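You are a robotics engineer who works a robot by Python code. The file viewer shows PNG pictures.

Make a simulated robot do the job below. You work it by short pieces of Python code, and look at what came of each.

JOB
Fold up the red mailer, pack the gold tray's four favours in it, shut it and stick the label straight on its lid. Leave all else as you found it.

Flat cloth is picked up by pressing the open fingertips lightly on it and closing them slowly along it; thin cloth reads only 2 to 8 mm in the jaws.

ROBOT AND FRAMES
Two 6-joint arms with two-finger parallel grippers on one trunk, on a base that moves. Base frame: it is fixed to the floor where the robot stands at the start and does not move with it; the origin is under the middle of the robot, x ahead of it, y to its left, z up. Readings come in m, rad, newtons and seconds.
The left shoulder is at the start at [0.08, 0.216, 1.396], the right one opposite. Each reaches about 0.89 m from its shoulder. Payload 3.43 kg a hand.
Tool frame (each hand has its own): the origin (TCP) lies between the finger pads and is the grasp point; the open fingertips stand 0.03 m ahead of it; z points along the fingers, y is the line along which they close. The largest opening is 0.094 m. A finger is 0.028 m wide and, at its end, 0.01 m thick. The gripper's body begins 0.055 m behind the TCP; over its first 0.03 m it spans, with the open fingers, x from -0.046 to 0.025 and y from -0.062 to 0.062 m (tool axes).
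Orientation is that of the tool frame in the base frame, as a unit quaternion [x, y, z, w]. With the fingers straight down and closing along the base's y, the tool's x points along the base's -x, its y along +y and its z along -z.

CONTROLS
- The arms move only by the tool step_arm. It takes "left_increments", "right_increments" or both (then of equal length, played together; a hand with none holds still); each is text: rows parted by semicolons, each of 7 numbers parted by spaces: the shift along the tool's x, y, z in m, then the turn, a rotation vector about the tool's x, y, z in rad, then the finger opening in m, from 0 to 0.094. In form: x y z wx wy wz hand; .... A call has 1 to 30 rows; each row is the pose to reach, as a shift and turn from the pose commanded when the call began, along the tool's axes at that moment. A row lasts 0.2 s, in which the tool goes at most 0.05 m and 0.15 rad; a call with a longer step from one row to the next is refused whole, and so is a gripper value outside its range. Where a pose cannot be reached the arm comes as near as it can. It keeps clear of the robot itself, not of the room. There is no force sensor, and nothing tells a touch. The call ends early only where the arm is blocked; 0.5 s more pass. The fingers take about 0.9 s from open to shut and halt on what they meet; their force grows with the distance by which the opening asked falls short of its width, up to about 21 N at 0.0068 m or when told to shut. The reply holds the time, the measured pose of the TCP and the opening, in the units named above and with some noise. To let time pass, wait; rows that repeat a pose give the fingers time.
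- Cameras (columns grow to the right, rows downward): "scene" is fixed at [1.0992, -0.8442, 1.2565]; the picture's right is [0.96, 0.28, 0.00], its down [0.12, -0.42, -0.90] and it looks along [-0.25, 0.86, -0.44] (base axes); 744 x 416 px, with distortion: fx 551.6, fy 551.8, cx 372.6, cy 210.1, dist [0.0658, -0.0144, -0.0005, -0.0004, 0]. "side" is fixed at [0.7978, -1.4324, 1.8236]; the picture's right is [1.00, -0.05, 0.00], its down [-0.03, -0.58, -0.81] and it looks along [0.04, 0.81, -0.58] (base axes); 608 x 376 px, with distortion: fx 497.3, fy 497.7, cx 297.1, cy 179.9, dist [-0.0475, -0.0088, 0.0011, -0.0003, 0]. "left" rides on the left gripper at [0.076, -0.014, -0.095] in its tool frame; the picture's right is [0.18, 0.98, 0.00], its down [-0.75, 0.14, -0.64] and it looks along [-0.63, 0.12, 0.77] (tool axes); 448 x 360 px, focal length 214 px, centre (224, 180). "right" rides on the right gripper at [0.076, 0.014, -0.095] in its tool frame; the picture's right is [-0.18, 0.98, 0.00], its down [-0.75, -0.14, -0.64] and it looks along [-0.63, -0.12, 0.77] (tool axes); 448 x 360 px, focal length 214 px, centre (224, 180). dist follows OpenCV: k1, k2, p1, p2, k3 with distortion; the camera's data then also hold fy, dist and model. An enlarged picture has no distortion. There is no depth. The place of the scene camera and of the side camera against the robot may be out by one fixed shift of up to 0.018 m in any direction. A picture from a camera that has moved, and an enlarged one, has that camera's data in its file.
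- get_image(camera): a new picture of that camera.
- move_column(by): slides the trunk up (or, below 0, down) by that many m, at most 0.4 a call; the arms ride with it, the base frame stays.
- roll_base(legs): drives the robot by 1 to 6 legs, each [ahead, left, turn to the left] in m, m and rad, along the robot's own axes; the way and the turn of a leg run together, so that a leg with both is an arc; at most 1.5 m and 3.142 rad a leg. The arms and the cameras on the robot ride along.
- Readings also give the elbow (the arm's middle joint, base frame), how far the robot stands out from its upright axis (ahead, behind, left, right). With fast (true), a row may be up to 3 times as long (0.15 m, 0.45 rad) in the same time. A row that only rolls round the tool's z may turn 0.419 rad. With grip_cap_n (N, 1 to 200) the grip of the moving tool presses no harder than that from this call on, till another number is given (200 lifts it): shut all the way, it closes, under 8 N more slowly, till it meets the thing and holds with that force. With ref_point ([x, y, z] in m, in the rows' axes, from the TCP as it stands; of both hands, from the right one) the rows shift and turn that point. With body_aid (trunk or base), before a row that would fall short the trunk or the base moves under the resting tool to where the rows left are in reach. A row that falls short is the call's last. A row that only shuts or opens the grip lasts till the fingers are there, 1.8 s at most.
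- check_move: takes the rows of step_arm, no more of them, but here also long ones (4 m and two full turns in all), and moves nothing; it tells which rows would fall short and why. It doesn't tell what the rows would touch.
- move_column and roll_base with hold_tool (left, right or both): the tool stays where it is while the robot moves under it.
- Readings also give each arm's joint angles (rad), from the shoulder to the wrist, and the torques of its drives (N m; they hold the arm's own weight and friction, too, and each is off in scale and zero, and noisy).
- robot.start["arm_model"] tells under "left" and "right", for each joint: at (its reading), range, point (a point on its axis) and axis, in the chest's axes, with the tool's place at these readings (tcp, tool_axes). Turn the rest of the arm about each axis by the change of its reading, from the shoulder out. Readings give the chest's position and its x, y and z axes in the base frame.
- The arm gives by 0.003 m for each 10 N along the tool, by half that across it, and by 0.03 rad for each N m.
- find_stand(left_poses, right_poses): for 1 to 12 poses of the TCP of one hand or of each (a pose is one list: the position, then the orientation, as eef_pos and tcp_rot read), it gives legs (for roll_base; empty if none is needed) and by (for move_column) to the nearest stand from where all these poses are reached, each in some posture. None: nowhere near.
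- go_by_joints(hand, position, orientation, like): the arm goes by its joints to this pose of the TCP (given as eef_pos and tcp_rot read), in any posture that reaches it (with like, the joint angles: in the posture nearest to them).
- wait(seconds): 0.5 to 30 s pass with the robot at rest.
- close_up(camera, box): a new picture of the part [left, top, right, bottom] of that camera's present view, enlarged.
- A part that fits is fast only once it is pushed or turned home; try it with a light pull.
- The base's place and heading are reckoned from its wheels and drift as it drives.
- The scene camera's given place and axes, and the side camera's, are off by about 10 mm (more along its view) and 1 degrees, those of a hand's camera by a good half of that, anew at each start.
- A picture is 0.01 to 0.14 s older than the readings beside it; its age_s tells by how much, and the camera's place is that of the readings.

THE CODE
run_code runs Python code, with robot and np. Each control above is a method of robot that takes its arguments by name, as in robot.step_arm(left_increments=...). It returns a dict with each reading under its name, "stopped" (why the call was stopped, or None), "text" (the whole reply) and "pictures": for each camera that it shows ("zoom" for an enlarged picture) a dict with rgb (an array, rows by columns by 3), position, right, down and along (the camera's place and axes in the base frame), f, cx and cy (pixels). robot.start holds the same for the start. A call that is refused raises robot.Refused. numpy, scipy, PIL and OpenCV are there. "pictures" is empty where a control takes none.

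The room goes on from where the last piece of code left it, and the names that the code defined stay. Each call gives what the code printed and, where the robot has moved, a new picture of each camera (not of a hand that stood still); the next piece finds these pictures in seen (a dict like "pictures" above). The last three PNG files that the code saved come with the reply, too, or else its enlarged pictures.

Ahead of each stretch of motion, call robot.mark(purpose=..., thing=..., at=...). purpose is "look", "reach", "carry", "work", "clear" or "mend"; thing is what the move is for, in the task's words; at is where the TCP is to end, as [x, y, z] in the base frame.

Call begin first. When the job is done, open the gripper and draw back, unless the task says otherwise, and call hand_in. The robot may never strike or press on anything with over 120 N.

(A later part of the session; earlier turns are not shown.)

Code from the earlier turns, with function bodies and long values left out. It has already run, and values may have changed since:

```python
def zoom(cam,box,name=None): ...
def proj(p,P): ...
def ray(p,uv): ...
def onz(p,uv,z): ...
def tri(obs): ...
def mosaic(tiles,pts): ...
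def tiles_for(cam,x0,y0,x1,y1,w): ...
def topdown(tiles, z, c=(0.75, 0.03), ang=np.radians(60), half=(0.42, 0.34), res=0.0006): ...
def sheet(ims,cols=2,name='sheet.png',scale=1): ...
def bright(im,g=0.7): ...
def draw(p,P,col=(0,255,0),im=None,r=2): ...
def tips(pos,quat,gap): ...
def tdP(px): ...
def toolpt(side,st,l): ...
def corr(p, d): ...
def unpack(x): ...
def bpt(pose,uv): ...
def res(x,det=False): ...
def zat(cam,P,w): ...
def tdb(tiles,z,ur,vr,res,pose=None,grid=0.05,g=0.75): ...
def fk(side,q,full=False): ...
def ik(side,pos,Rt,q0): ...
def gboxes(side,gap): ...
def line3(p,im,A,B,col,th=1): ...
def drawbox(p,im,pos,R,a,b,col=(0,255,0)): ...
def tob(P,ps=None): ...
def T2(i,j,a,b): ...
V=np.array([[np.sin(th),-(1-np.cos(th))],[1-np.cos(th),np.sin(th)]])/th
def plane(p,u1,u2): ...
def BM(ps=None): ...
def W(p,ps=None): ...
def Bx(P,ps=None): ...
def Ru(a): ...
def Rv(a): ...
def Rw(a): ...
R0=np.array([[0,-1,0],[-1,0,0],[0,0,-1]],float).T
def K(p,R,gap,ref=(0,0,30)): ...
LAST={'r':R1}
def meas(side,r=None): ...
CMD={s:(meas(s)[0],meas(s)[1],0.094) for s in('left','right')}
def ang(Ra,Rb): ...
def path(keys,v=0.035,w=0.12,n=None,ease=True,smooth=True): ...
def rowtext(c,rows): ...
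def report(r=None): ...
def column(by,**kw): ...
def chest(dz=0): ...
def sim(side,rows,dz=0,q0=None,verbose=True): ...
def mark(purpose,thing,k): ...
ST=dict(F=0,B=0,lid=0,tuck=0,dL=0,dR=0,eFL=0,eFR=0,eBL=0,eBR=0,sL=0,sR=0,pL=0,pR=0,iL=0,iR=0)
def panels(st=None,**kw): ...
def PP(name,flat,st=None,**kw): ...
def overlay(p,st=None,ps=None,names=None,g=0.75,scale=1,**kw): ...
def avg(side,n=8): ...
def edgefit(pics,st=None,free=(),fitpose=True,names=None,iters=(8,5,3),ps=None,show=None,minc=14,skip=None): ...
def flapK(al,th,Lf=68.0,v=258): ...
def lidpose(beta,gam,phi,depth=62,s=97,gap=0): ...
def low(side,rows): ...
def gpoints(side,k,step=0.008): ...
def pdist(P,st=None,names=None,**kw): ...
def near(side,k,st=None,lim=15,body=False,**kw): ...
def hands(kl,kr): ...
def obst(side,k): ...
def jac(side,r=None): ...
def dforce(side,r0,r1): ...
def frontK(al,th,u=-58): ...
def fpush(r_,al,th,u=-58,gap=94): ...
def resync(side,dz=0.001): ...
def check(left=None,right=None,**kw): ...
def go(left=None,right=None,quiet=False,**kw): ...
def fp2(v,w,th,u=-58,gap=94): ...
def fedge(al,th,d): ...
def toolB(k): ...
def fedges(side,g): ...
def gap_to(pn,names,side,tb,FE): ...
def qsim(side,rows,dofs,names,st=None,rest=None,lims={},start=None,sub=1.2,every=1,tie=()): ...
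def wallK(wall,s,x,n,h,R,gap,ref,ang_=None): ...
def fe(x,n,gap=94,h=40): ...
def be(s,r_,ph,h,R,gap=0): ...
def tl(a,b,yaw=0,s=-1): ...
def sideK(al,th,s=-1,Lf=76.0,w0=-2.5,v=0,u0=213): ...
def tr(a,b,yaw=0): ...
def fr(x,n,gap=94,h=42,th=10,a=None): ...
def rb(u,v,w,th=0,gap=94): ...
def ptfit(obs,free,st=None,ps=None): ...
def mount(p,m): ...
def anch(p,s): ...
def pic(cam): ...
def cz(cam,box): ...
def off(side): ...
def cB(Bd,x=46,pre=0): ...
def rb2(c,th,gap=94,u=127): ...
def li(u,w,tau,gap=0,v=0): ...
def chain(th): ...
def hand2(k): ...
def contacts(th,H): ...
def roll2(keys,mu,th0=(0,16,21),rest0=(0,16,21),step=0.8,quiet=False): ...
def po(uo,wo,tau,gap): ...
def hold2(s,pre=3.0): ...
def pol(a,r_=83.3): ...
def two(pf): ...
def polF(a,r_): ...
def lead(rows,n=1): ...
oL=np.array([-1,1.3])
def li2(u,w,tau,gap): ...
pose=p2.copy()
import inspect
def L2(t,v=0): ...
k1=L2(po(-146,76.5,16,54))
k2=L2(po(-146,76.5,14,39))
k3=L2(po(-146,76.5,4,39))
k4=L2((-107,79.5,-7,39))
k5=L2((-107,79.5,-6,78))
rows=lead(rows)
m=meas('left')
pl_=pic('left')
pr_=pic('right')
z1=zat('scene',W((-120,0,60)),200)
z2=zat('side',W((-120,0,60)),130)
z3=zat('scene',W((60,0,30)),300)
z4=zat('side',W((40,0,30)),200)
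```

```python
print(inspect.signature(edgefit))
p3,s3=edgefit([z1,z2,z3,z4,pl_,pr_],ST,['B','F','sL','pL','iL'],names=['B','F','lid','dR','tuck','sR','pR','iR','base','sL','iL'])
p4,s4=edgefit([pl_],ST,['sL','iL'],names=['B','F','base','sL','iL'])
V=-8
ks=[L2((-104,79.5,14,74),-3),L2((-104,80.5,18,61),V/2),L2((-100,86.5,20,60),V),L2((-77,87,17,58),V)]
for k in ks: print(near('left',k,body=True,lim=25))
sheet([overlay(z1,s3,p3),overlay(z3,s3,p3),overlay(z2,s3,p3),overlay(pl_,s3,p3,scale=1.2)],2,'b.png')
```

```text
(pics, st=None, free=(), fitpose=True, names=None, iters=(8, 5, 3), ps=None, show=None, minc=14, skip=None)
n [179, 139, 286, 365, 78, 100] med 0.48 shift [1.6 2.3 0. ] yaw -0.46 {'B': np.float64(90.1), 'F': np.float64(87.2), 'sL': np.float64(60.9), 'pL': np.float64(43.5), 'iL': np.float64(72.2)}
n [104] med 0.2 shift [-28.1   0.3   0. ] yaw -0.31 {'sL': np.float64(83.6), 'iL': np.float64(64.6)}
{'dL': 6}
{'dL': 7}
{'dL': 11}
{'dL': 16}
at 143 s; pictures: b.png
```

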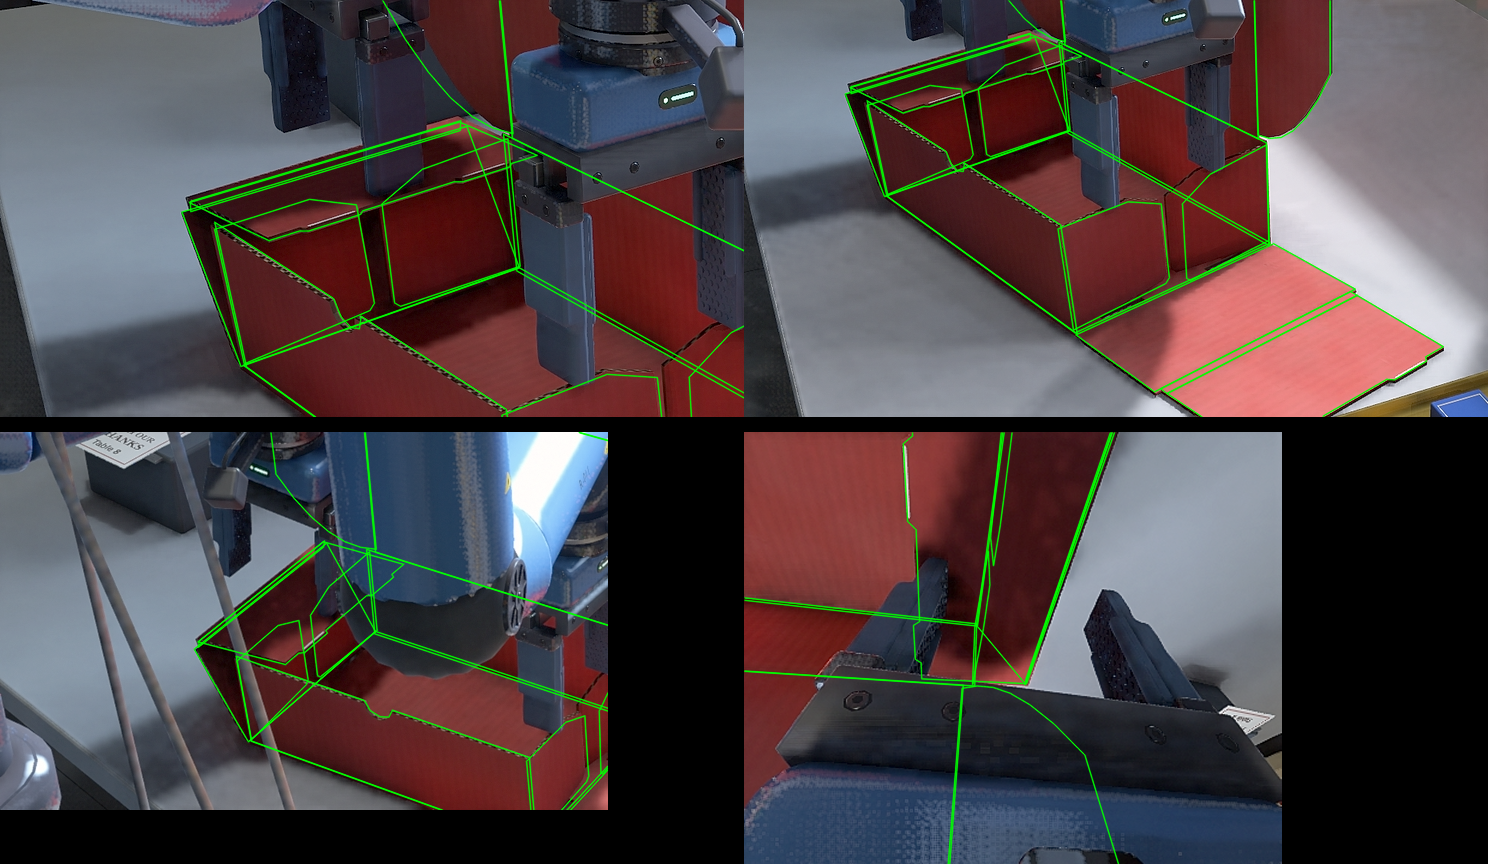

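```python
pose=p3.copy();ST.update(s3)
V=-8
ks=[L2((-105,79.5,14,78),-2),L2((-105,80.5,18.5,64),-3),L2((-100,86,20,63),-5),L2((-75,87,17,60),V)]
for k in ks: print(near('left',k,body=True,lim=25))
rows=lead(path([CMD['left'],ks[0],ks[1]],n=6)+path([ks[1],ks[2],ks[3]],n=5))
mark('work','left side wall of the red mailer',ks[-1])
r=go(left=rows)
def corners(s):
    m=meas(s);print(s,'corners',Bx(m[0]+m[1]@[0,m[2]/2,0.03]).round(1),Bx(m[0]+m[1]@[0,-m[2]/2,0.03]).round(1))
corners('left')
pl_=pic('left');pr_=pic('right')
z1=zat('scene',W((-120,0,50)),200);z2=zat('side',W((-120,0,50)),130)
sheet([bright(z1['rgb'],0.7),bright(z2['rgb'],0.7),overlay(pl_,scale=1.6,sL=89,pL=45,iL=42),overlay(pr_,scale=1.6)],2,'b.png')
```

```text
{'dL': 4}
{'dL': 5}
{'dL': 7}
{'dL': 16}
left tip [-107.7   -7.8   77.5] meas-cmd [-4.5  0.3  0.7] rot [-0.3  0.9  0.3] gap 62.1 tq [-4.04, 5.7, 0.37, 4.91, 1.79, 0.15, -0.22]
right tip [114.6  -4.9  75.2] meas-cmd [ 0.4 -1.5  5.3] rot [ 0.5 -0.4 -0.2] gap 73.6 tq [-0.64, 3.5, 0.91, 3.67, 0.29, 0.09, 0.07]
t 146.1 chest [0.487, -0.3622, 1.496] stopped None {}
left corners [-137.5   -8.1   68.9] [-77.8  -7.6  86.1]
at 146 s; pictures: scene, left, side, b.png
```

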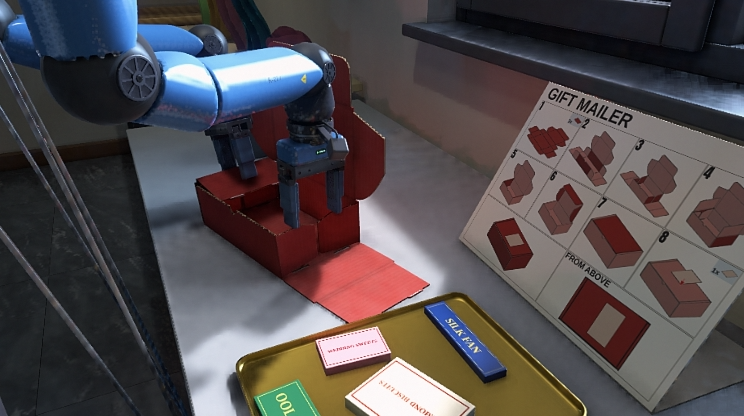

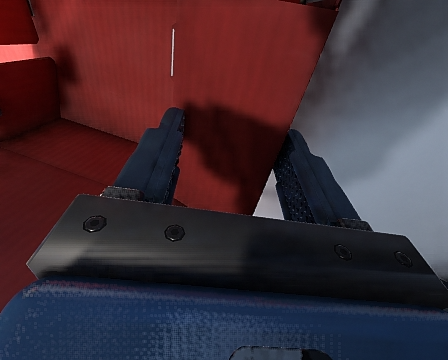

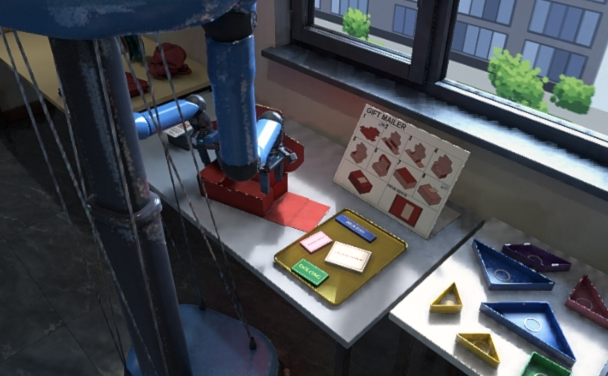

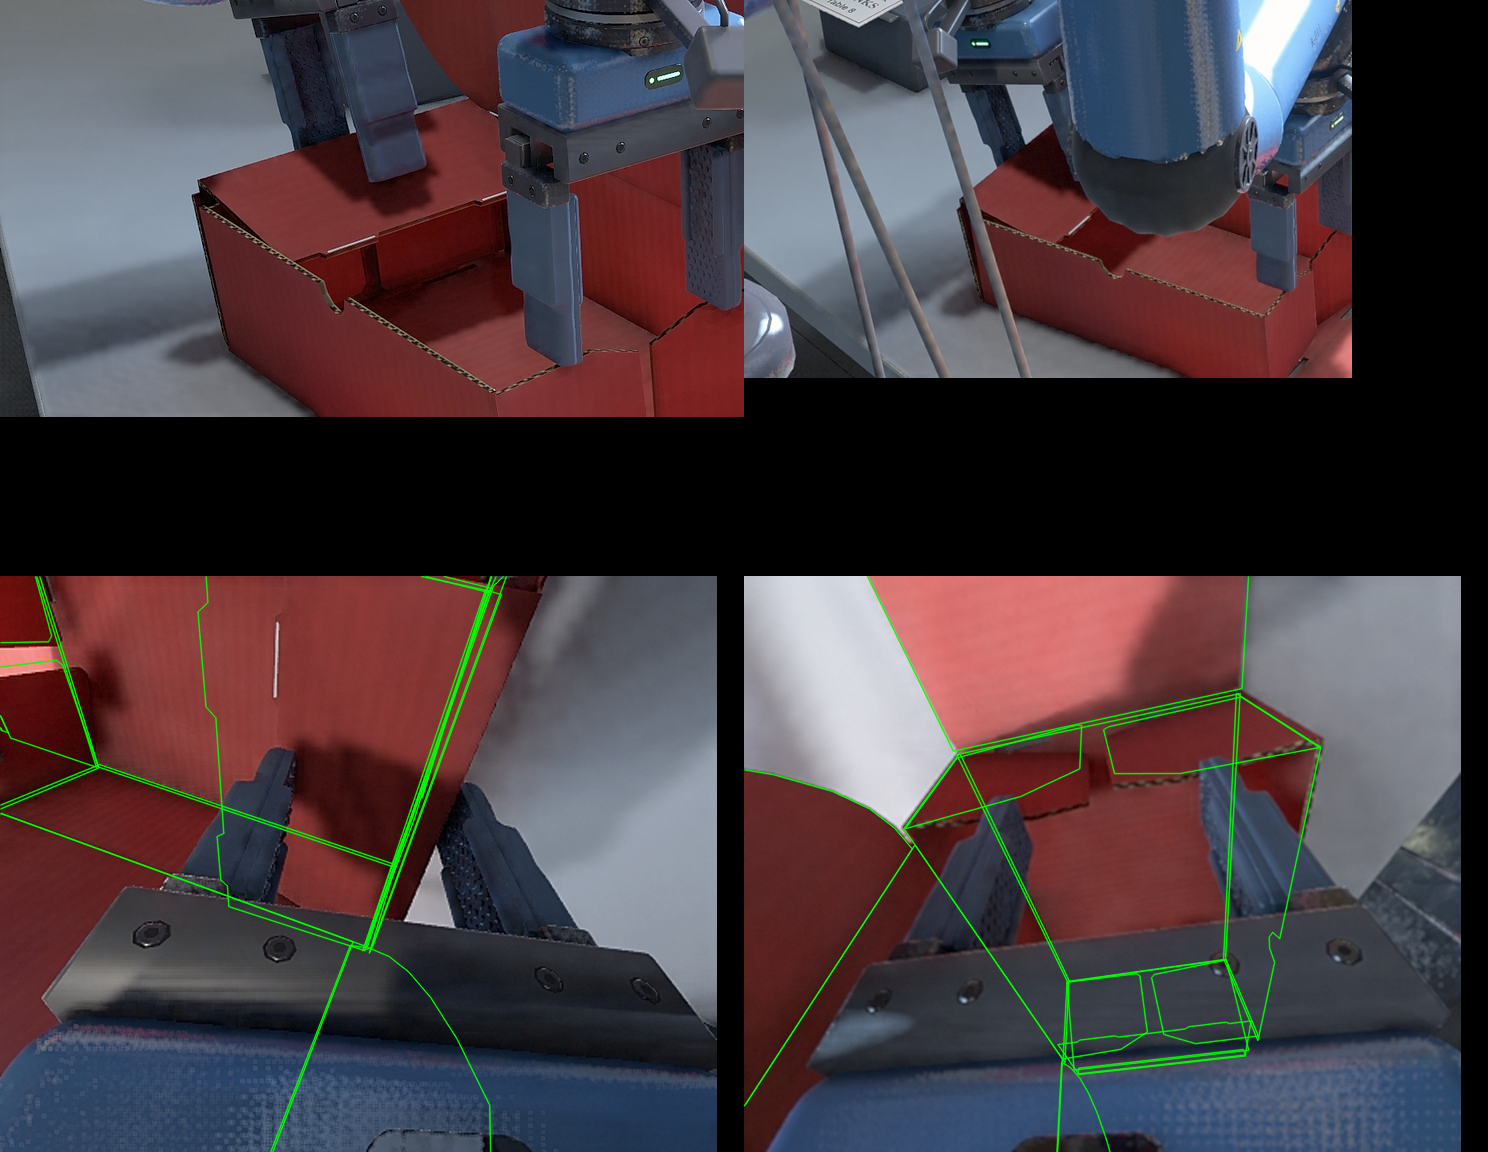

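```python
z5=zat('scene',W((-120,-70,70)),70);z6=zat('side',W((-120,-70,70)),60);z7=zat('scene',W((-110,60,70)),70)
st=dict(ST);st.update(sL=83,pL=30,iL=85)
p4,s4=edgefit([z1,z2,pl_,z5,z6],st,['sL','pL','iL'],fitpose=False,names=['sL','pL','iL'],iters=(12,8,5,3))
sheet([bright(z5['rgb'],0.6),bright(z6['rgb'],0.6),bright(z7['rgb'],0.6),overlay(z1,s4,p4),overlay(z5,s4,p4),overlay(pl_,s4,p4,scale=1.2)],2,'b.png')
print(s4['sL']+s4['pL']+s4['iL'])
```

```text
n [76, 46, 56, 54, 51] med 0.42 shift [0. 0. 0.] yaw 0.00 {'sL': np.float64(81.6), 'pL': np.float64(26.8), 'iL': np.float64(87.8)}
196.23007458537919
at 146 s; pictures: b.png
```

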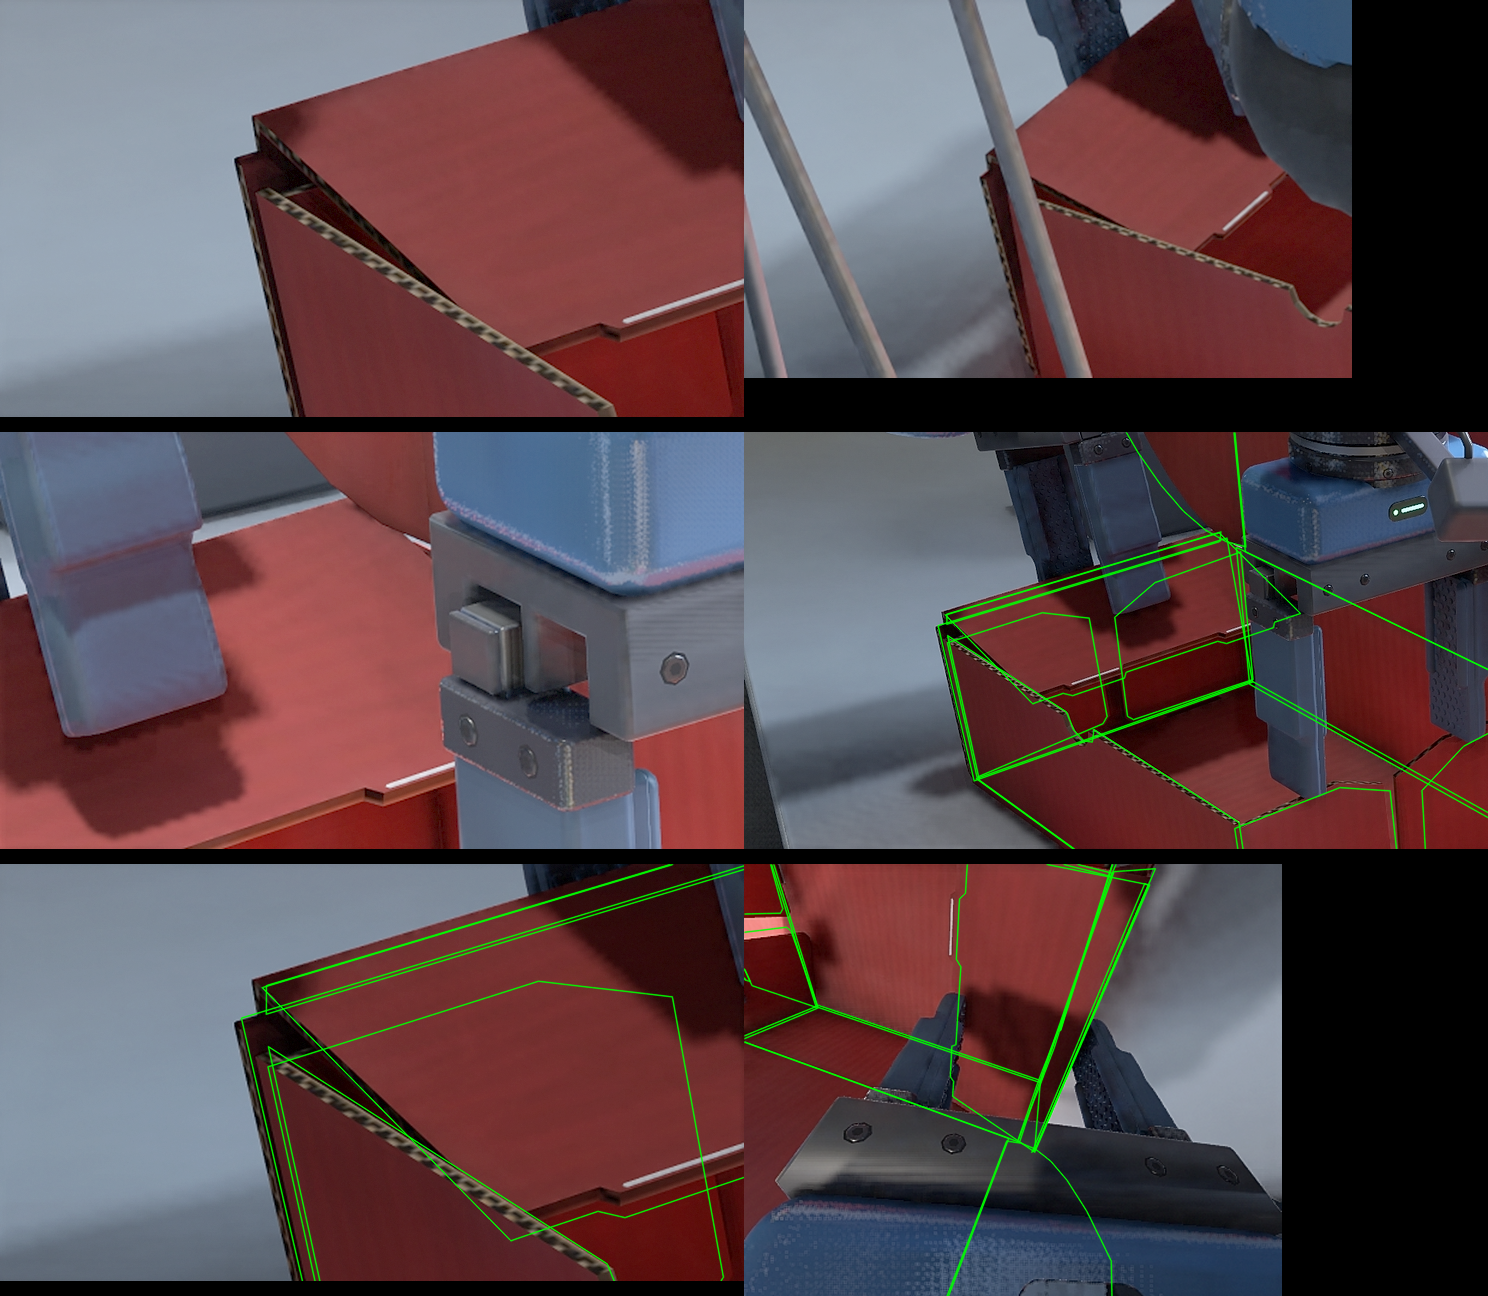

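```python
ST.update(s4)
zf=zat('scene',W((-150,60,150)),200)
p5,s5=edgefit([zf,z1,z2,z7],ST,['dL'],fitpose=False,names=['dL'],iters=(12,8,5,3))
def L3(u,w,tau,gap,v=-8,pit=0): return K((u-oL[0],v,w-oL[1]),Ru(-pit)@Rv(-tau)@R0,gap,(0,-gap/2,30))
print(Ru(-10)@R0)
for pit in(0,8,12,15):
    for (u,w,tau,gap) in[(-84,45,3,48),(-106,27,0,25),(-120,24,0,10)]:
        k=L3(u,w,tau,gap,-8,pit)
        print(pit,u,[near('left',k,body=True,lim=40,dL=d).get('dL') for d in(27,20,15,10,5)],near('left',k,body=True,lim=25,dL=0))
print(dforce('left',rL0,LAST['r']) if 'rL0' in globals() else None)
sheet([overlay(zf,s5,p5,names=['dL','lid']),bright(zf['rgb'],0.6)],2,'b.png')
```

```text
n [17, 15, 0, 7] med 0.26 shift [0. 0. 0.] yaw 0.00 {'dL': np.float64(16.4)}
[[ 0.     -1.      0.    ]
 [-0.9848  0.     -0.1736]
 [ 0.1736  0.     -0.9848]]
0 -84 [29, 33, 36, 38, None] {}
0 -106 [27, 32, 35, 38, None] {'sL': 23, 'pL': 17, 'iL': 16}
0 -120 [24, 30, 33, 37, 40] {'sL': 20, 'pL': 14, 'iL': 13}
8 -84 [12, 15, 17, 19, 19] {'lid': 19, 'tuck': 11, 'dL': 20}
8 -106 [10, 14, 16, 16, 17] {'lid': 16, 'tuck': 8, 'dL': 17, 'sL': 20, 'pL': 14, 'iL': 13}
8 -120 [7, 12, 14, 15, 16] {'lid': 16, 'tuck': 10, 'dL': 17, 'sL': 17, 'pL': 11, 'iL': 10}
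12 -84 [2, 4, 5, 5, 6] {'lid': 4, 'tuck': 0, 'dL': 6}
12 -106 [0, 0, 1, 2, 2] {'lid': 1, 'tuck': 0, 'dL': 3, 'sL': 18, 'pL': 12, 'iL': 11}
12 -120 [0, 0, 0, 1, 1] {'lid': 2, 'tuck': 0, 'dL': 2, 'eBL': 23, 'sL': 15, 'pL': 9, 'iL': 8}
15 -84 [0, 0, 0, 0, 0] {'lid': 0, 'tuck': 0, 'dL': 0, 'iL': 25}
15 -106 [0, 0, 0, 0, 0] {'lid': 0, 'tuck': 0, 'dL': 0, 'eBL': 23, 'sL': 16, 'pL': 10, 'iL': 9}
15 -120 [0, 0, 0, 0, 0] {'lid': 0, 'tuck': 0, 'dL': 0, 'eBL': 20, 'sL': 13, 'pL': 7, 'iL': 6}
None
at 146 s; pictures: b.png
```

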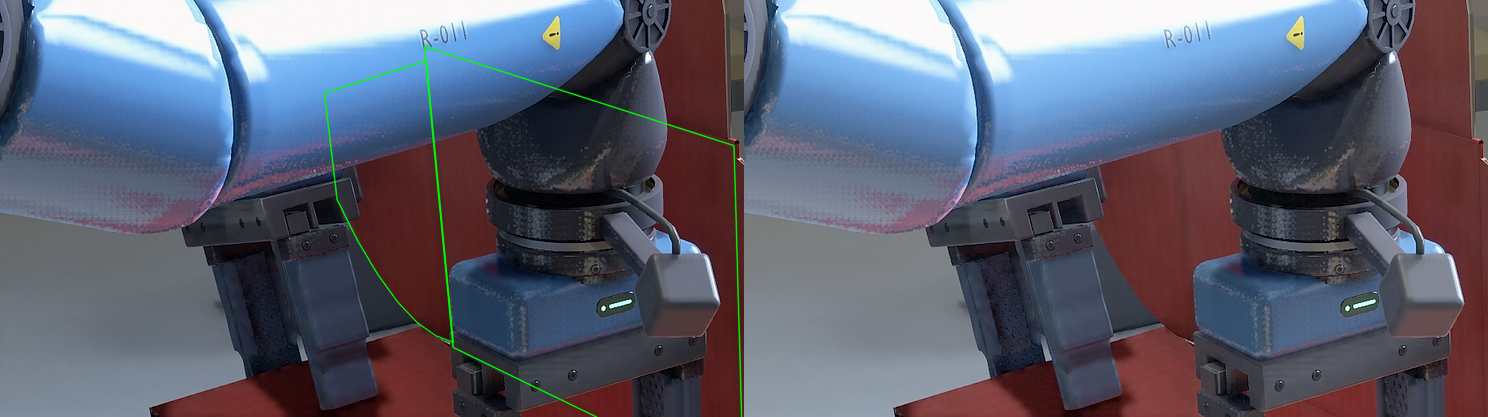

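```python
ST['dL']=16
def two(uo,wo,ui,wi,v=-8): return L3(ui,wi,np.degrees(np.arctan2(wi-wo,ui-uo)),np.hypot(ui-uo,wi-wo),v)
ks=[two(-135,58.3,-80,66),two(-133.5,44.5,-86.5,47),two(-132,36,-94.2,36),two(-131,29,-106,29),two(-130.3,28,-115,28),two(-129.6,28,-120.2,28)]
rows=path([CMD['left']]+ks,n=14)
rows=lead(rows);rows[-2]=(rows[-2][0],rows[-2][1],0.007);rows[-1]=(rows[-1][0],rows[-1][1],0.0);rows+=[rows[-1]]*2
print([round(k[2]*1000) for k in rows])
mark('work','left inner wall of the red mailer',ks[-1])
r=go(left=rows);print(r['text'][:600])
corners('left')
pl_=pic('left');pr_=pic('right')
z1=zat('scene',W((-120,0,45)),200);z2=zat('side',W((-120,0,45)),130);z5=zat('scene',W((-120,-70,70)),70);z7=zat('scene',W((-110,45,5)),70)
sheet([bright(z1['rgb'],0.6),bright(z2['rgb'],0.6),bright(z5['rgb'],0.6),bright(z7['rgb'],0.5)],2,'b.png')
```

```text
[59, 58, 57, 56, 54, 51, 47, 42, 35, 27, 20, 14, 7, 0, 0, 0]
STOPPED time_s: 148.8
left_eef_pos: [0.5985, 0.0305, 0.848]
left_tcp_rot: [-0.491, 0.871, -0.025, 0.013]
left_finger_gap: 0.0596
left_joint angles: [-0.346, -0.03, 0.0, 1.47, 0.054, -1.426, 0.286]
left_joint torques: [-1.32, 6.44, 0.35, 4.37, 0.16, -0.01, -0.25]
left_elbow: [0.3582, -0.1728, 1.1322]
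right_eef_pos: [0.7911, -0.0856, 0.8677]
right_tcp_rot: [0.962, -0.272, -0.001, 0.016]
right_finger_gap: 0.0737
right_joint angles: [-0.257, -0.086, 0.0, 1.592, 0.005, -1.538, -1.255]
right_joint torques: [-0.34, 5.87, 0.97, 4.35, -0.07, 0.24, 0.09]
right_elbow: [0.7191, -0.3859, 1.1293]
left joints allow a turn about the tool's z of: [3.316, -2.618]
trunk travel left (down, up): [-0.828, 0.012]
robot x, y, heading: [0.4919, -0.363, 1.079]
stands out: [0.446, 0.383, 0.361, 0.328]
chest position: [0.4904, -0.3594, 1.4948]
chest axes: [[0.473, 0.8811, -0.0008], [-0.8811, 0.473, -0.0007], [-0.0002, 0.001, 1.0]]
stopped in row 12 (left hand): the arm was blocked; the commanded pose is now the measured one
left tip [-108.2   -0.6   55.3] meas-cmd [14.   7.4 28.6] rot [-0.1 -3.2 -0. ] gap 59.6 tq [-1.32, 6.44, 0.35, 4.37, 0.16, -0.01, -0.25]
right tip [115.2  -1.2  75. ] meas-cmd [1.  2.2 5.1] rot [ 0.6 -0.4 -0.2] gap 73.7 tq [-0.34, 5.87, 0.97, 4.35, -0.07, 0.24, 0.09]
t 148.8 chest [0.4904, -0.3594, 1.4948] stopped stopped in row 12 (left hand): the arm was blocked; the commanded pose is now the measured one {}
!!! time_s: 148.8
left_eef_pos: [0.5985, 0.0305, 0.848]
left_tcp_rot: [-0.491, 0.871, -0.025, 0.013]
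left_finger_gap: 0.0596
left_joint angles: [-0.346, -0.03, 0.0, 1.47, 0.054, -1.426, 0.286]
left_joint torques: [-1.32, 6.44, 0.35, 4.37, 0.16, -0.01, -0.25]
left_elbow: [0.3582, -0.1728, 1.1322]
right_eef_pos: [0.7911, -0.0856, 0.8677]
right_tcp_rot: [0.962, -0.272, -0.001, 0.016]
right_finger_gap: 0.0737
right_joint angles: [-0.257, -0.086, 0.0, 1.592, 0.005, -1.538, -1.255]
right_joint torques: [-0.34, 5.87, 0.97, 4.35, -0.07, 0.24, 0.09]
right_elbow: [0.7191, -0.3859, 1.1293]
left joints allow a turn about the tool's z of: [3.316, -2.618]
trunk travel left (down, up): [-0.828, 0.012]
robot x, y, heading: [0.4919, -0.363, 1.079]
stands out: [0.446, 0.383, 0.361, 0.328]
chest position: [0.4904, -0.3594, 1.4948]
chest axes: [[0.473, 0.8811, -0.0008], [-0.8811, 0.473, -0.0007], [-0.0002, 0.001, 1.0]]
stopped in row 12 (left hand): the arm was blocked; the commanded pose is now the measured one
Traceback (most recent call last):
  File "code98", line 8, in <module>
    r=go(left=rows);print(r['text'][:600])
  File "code50", line 15, in go
    if 'out of reach' in r['text'] or r['stopped']: print('!!!',r['text']);raise RuntimeError('fell short')
                                                                           ^^^^^^^^^^^^^^^^^^^^^^^^^^^^^^^^
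RuntimeError: fell short
at 149 s; pictures: scene, left, side
```

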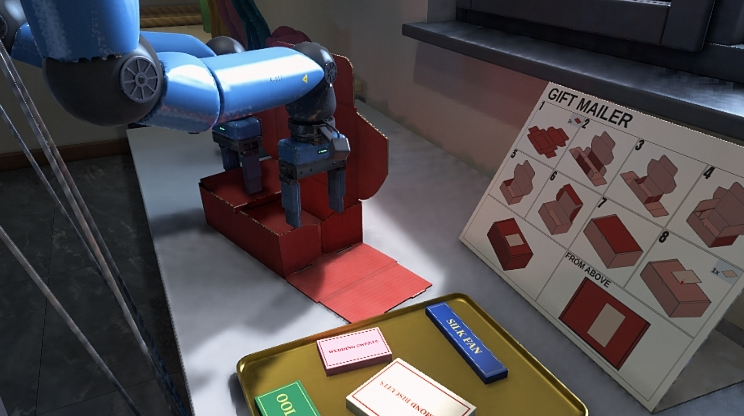

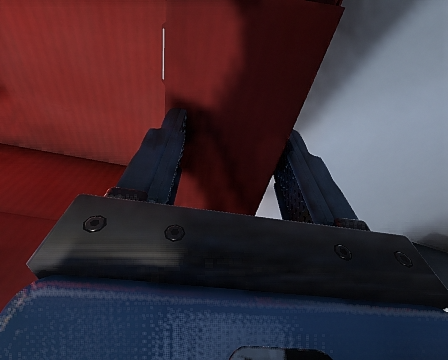

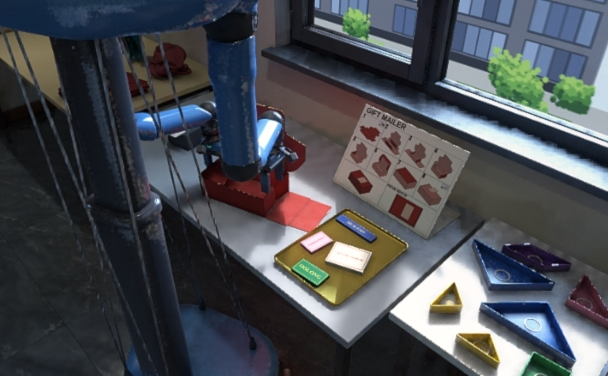

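```python
resync('left');corners('left');print(CMD['left'])
pl_=pic('left');pr_=pic('right')
z1=zat('scene',W((-120,0,45)),200);z2=zat('side',W((-120,0,45)),130);z5=zat('scene',W((-115,-70,70)),70);z7=zat('scene',W((-110,45,30)),90);z8=zat('scene',W((-110,-20,35)),90);z6=zat('side',W((-115,-60,60)),60)
sheet([bright(z1['rgb'],0.6),bright(z2['rgb'],0.6),bright(z5['rgb'],0.6),bright(z7['rgb'],0.45),bright(z8['rgb'],0.45),bright(z6['rgb'],0.5)],2,'b.png')
sheet([bright(pl_['rgb'],0.5),bright(pr_['rgb'],0.6)],2,'a.png',2)
```

```text
left corners [-138.    -0.6   53.7] [-78.5  -0.6  57. ]
(array([0.5985, 0.0305, 0.849 ]), array([[-0.5177, -0.8542,  0.0472],
       [-0.8555,  0.5168, -0.0308],
       [ 0.0019, -0.0563, -0.9984]]), 0.0)
at 149 s; pictures: b.png, a.png
```

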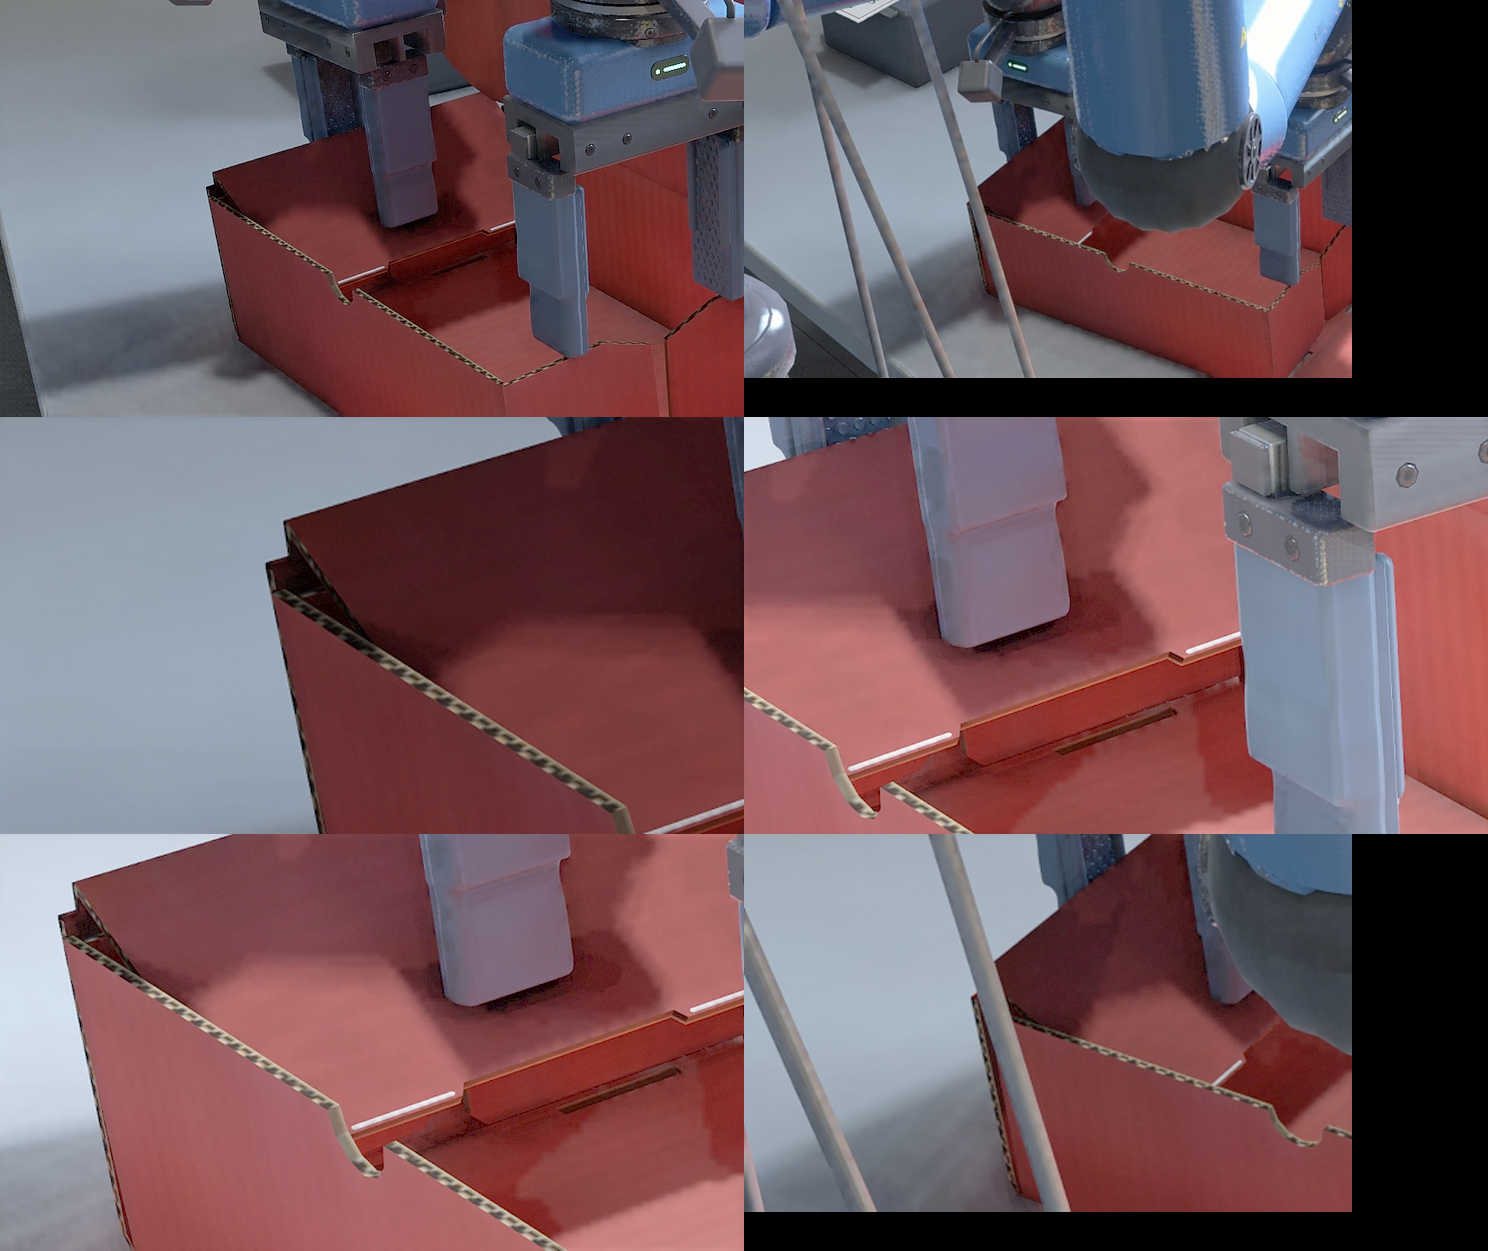

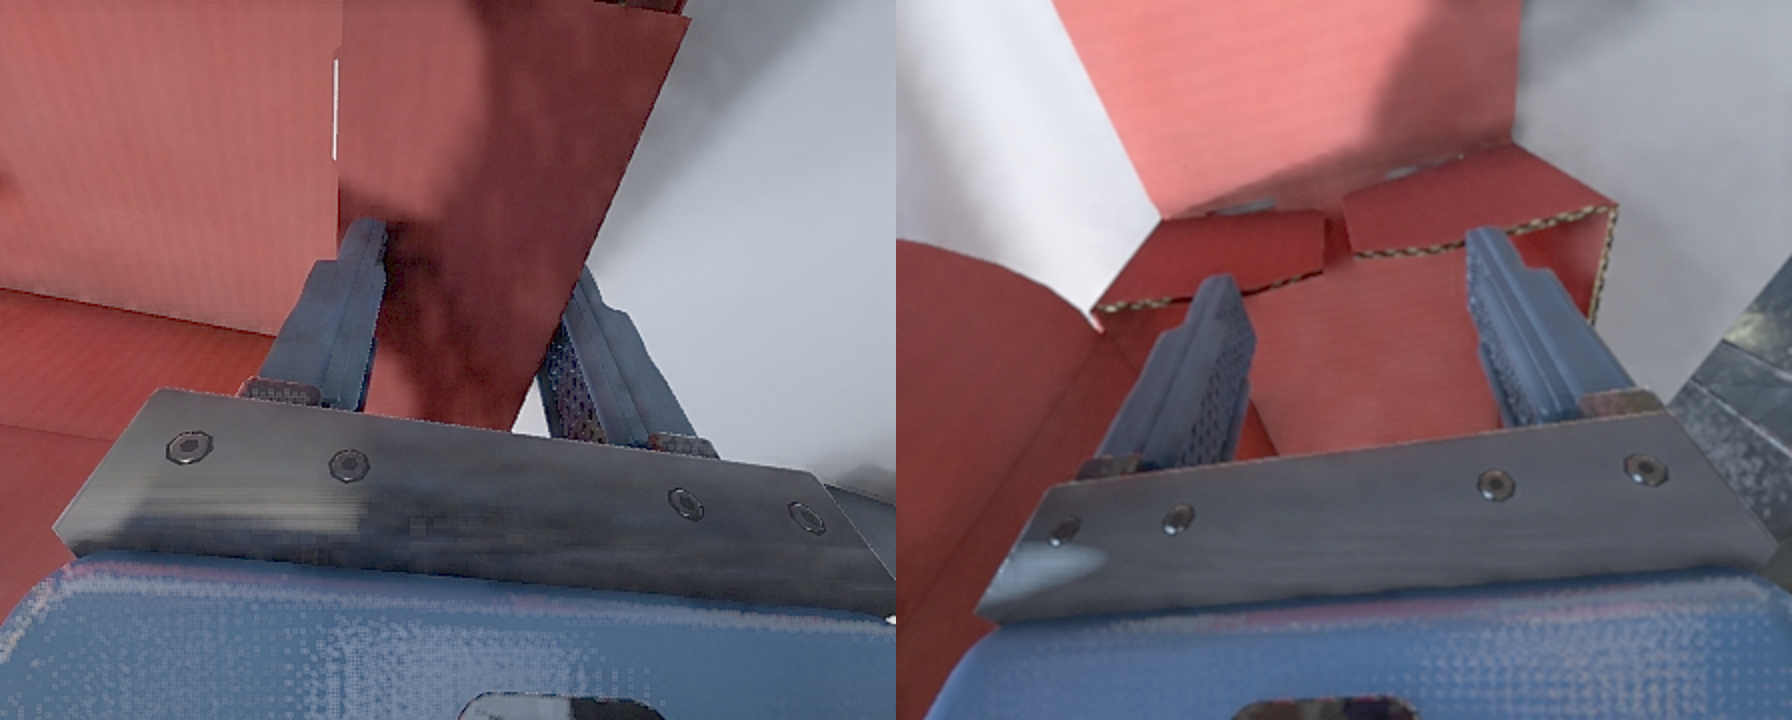

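```python
z3=zat('scene',W((60,0,30)),300);z4=zat('side',W((40,0,30)),200)
st=dict(ST);st.update(sL=85,pL=25,iL=98,eBL=100,eBR=97)
p4,s4=edgefit([z1,z2,z3,z4,pl_,pr_,z5,z7,z8],st,['B','F','sL','pL','iL'],names=['B','F','lid','dR','tuck','sR','pR','iR','base','sL','pL','iL'],iters=(12,8,5,3))
print(s4['sL']+s4['pL']+s4['iL'])
sheet([overlay(z1,s4,p4,g=.6),overlay(z3,s4,p4),overlay(z5,s4,p4,g=.5),overlay(z7,s4,p4,g=.45),overlay(z8,s4,p4,g=.45),overlay(pl_,s4,p4,scale=1.15)],2,'b.png')
```

```text
n [180, 157, 291, 373, 89, 125, 66, 92, 119] med 0.55 shift [1.6 3.9 0. ] yaw -0.24 {'B': np.float64(89.7), 'F': np.float64(89.3), 'sL': np.float64(83.7), 'pL': np.float64(30.2), 'iL': np.float64(97.0)}
210.81605472338407
at 149 s; pictures: b.png
```

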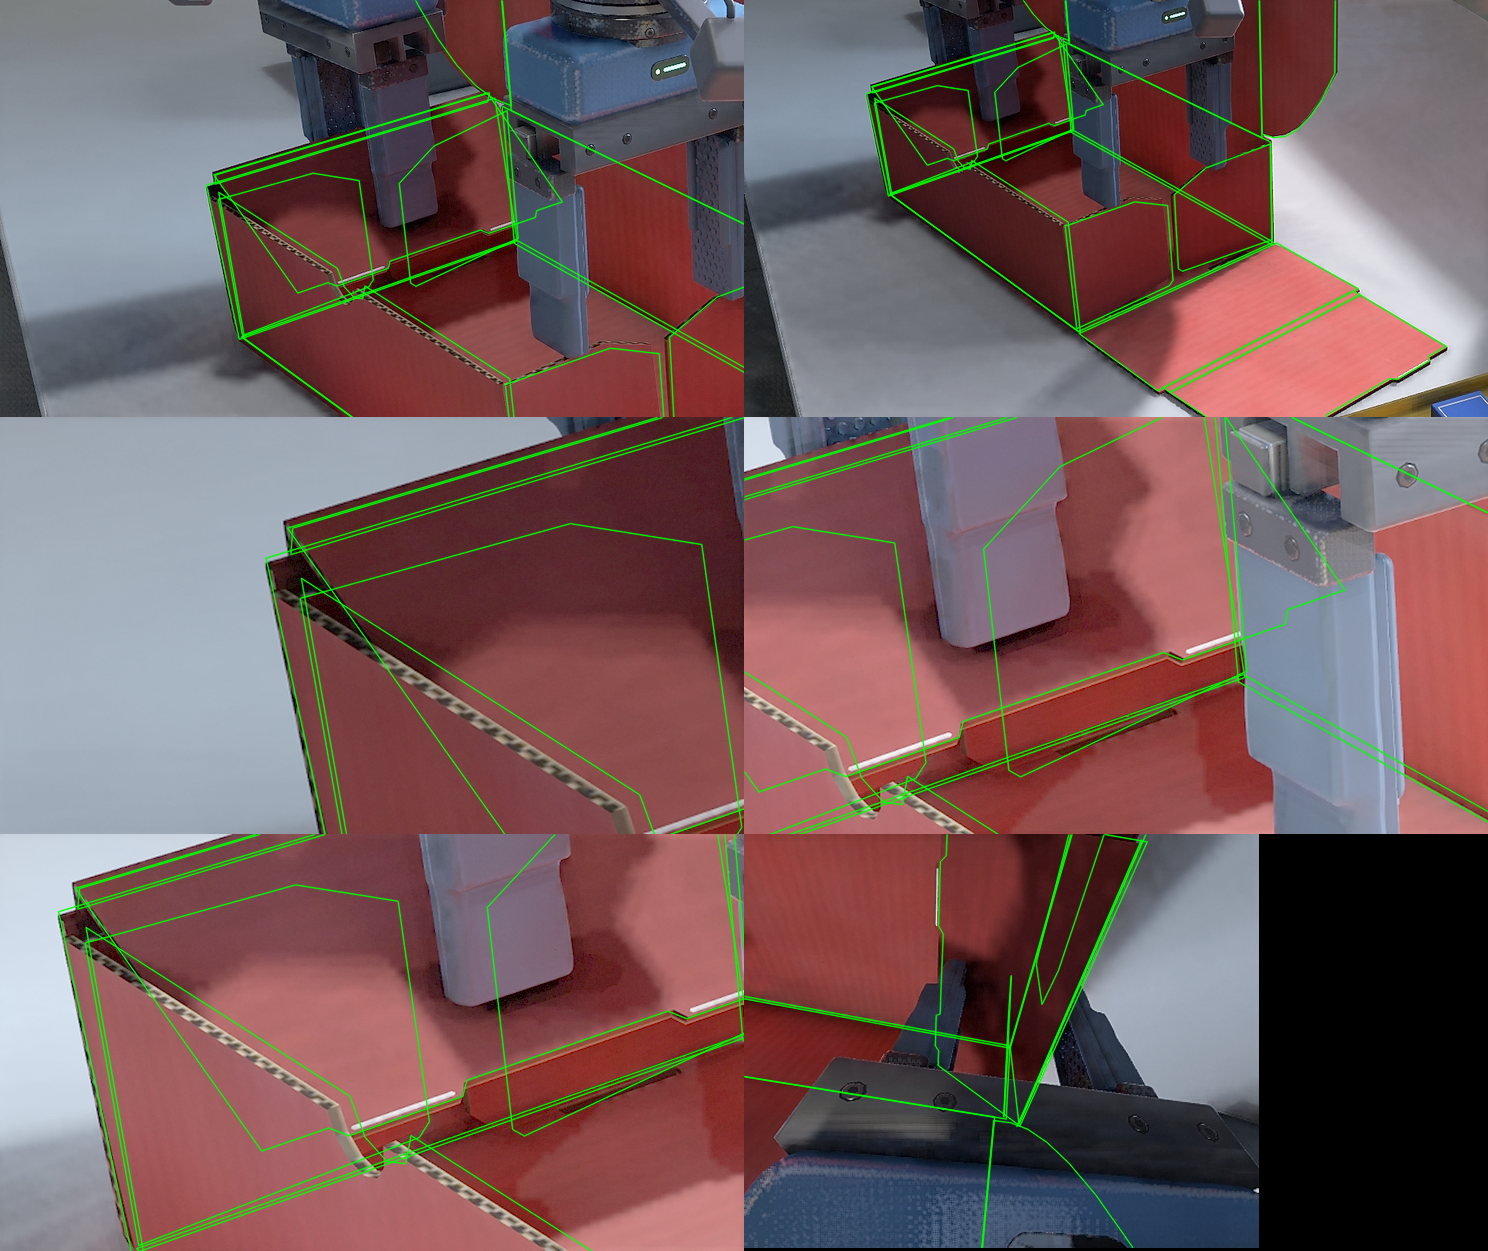

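```python
s4['F']=86.3;s4['eBL']=90
za=zat('scene',W((-128,76,86)),60);zb=zat('side',W((-140,70,150)),110);zc=zat('scene',W((-150,60,200)),200)
sheet([bright(za['rgb'],0.5),overlay(za,s4,p4,g=.5),bright(zb['rgb'],0.6),overlay(zb,s4,p4,g=.6),bright(zc['rgb'],0.6),overlay(zc,s4,p4,g=.6)],2,'b.png')
```

```text
at 149 s; pictures: b.png
```

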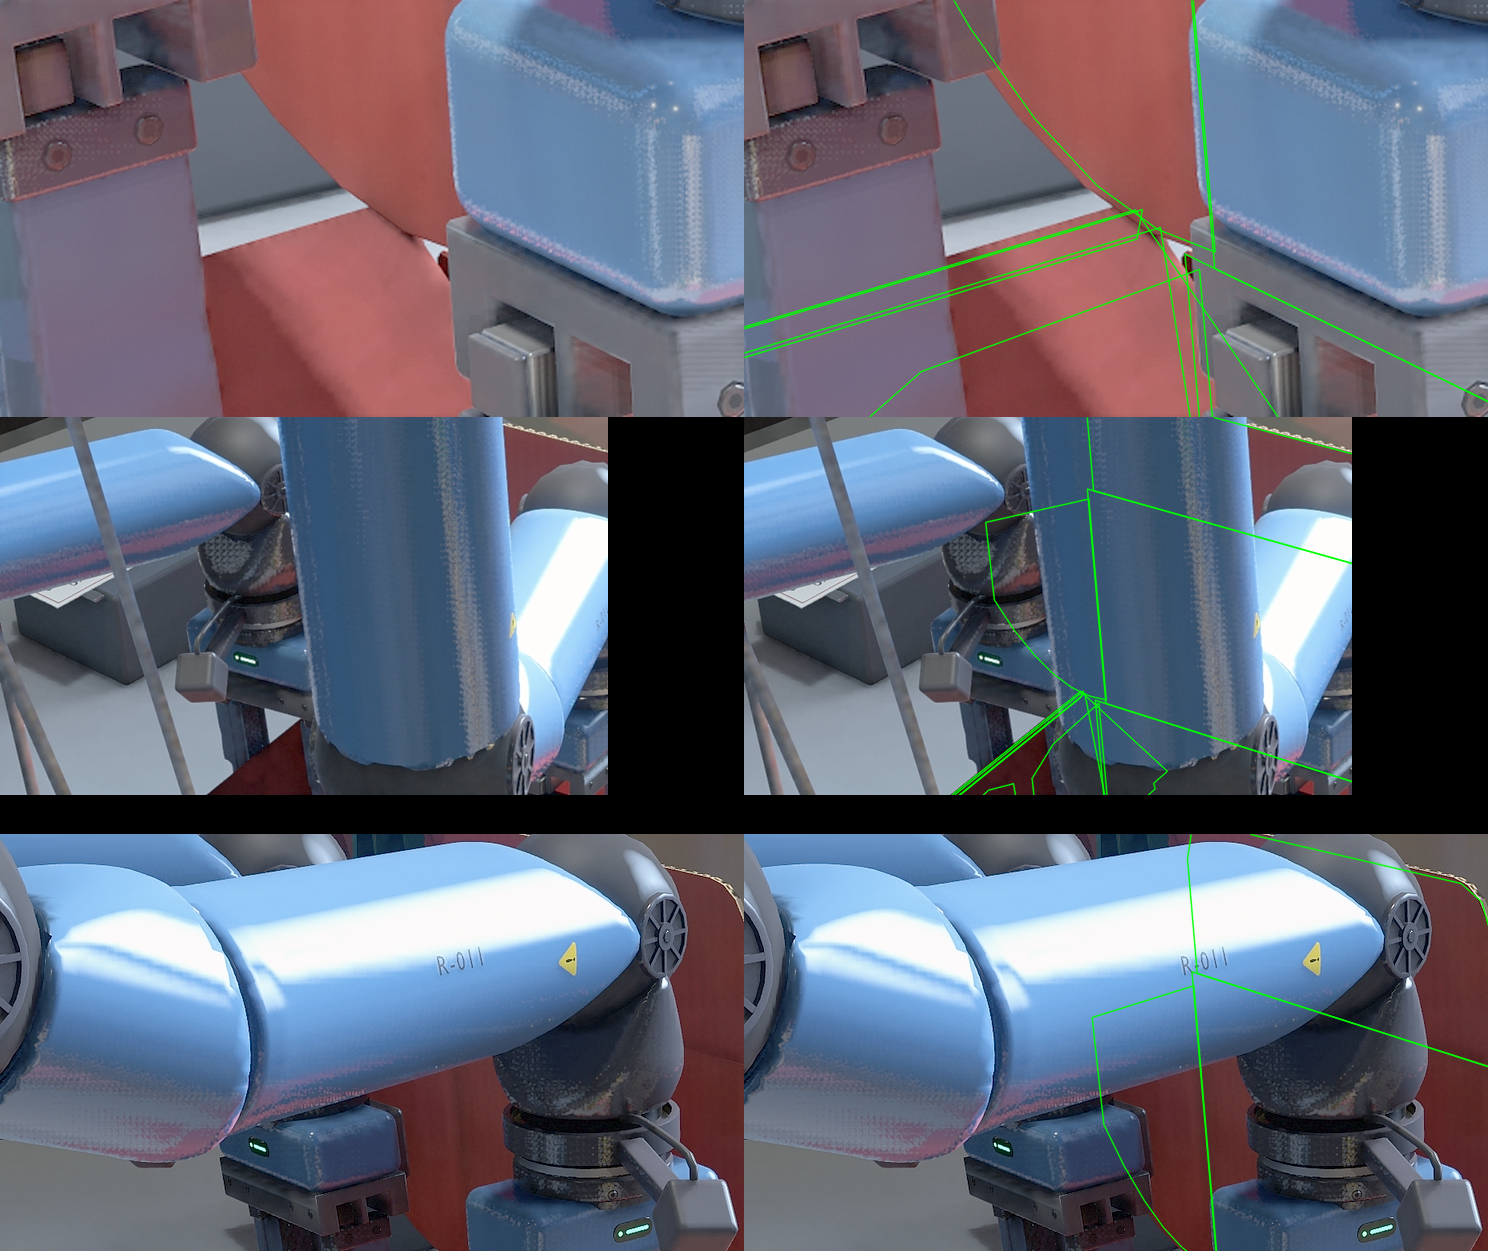

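```python
pose=p4.copy();ST.update(s4)
corners('left');corners('right')
CMD['left']=(CMD['left'][0],CMD['left'][1],0.061)
m=meas('left');vL=Bx(m[0]+m[1]@[0,0,0.03])[1];print(vL)
kA=two(-140,62,-79.5,66.5,vL)
c=CMD['right'];tip=c[0]+c[1]@[0,0,0.03];Bm=BM()
R2=Bm@Ru(5.0)@Bm.T@c[1];tip2=tip+Bm@[0,0.0062,0.002]
kB=(tip2-R2@[0,0,0.03],R2,c[2]+0.0035)
rl=[CMD['left']]+path([CMD['left'],kA],n=3);rr=[c]*3+path([c,kB],n=4)
print(near('right',kB,body=True,lim=30),hands(kA,kB))
mark('mend','left inner wall of the red mailer',kA)
r=go(left=rl,right=rr)
corners('left');corners('right')
pl_=pic('left');pr_=pic('right')
z1=zat('scene',W((-120,0,45)),200);z2=zat('side',W((-120,0,45)),130);z5=zat('scene',W((-115,-70,70)),70);za=zat('scene',W((-128,76,86)),60);z3=zat('scene',W((60,0,60)),300);z4=zat('side',W((40,0,60)),200)
st=dict(ST);st.update(sL=83,pL=45,iL=73,B=85,F=89)
p4,s4=edgefit([z1,z2,z3,z4,pl_,pr_,z5],st,['B','F','sL','pL','iL'],names=['B','F','lid','dR','tuck','sR','pR','iR','base','sL','pL','iL'],iters=(12,8,5,3))
sheet([bright(z1['rgb'],0.6),overlay(z3,s4,p4),bright(z5['rgb'],0.6),bright(za['rgb'],0.5)],2,'b.png')
```

```text
left corners [-139.5   -5.1   53.7] [-80.   -4.8  57. ]
right corners [113.5 -41.4  76.2] [113.7  32.3  73.9]
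-4.953862235148837
{} 129
left tip [-111.9   -7.3   62.2] meas-cmd [-2.8 -2.4 -0.8] rot [-0.   0.7  0.2] gap 61.0 tq [-1.12, 7.03, 0.43, 4.24, -0.03, 0.05, -0.28]
right tip [113.2  -0.2  77.6] meas-cmd [0.7 0.6 5.7] rot [ 0.1 -0.2 -0.1] gap 77.9 tq [0.21, 5.23, 0.68, 4.82, -0.11, 0.2, 0.07]
t 151.3 chest [0.4893, -0.3618, 1.4956] stopped None {}
left corners [-142.3   -7.5   60.3] [-81.4  -7.2  64. ]
right corners [113.2 -39.1  75.8] [113.2  38.7  79.5]
n [182, 133, 287, 362, 101, 103, 62] med 0.44 shift [-1.2  0.3  0. ] yaw -0.01 {'B': np.float64(85.5), 'F': np.float64(92.2), 'sL': np.float64(80.1), 'pL': np.float64(43.7), 'iL': np.float64(78.3)}
at 151 s; pictures: scene, right, left, side, b.png
```

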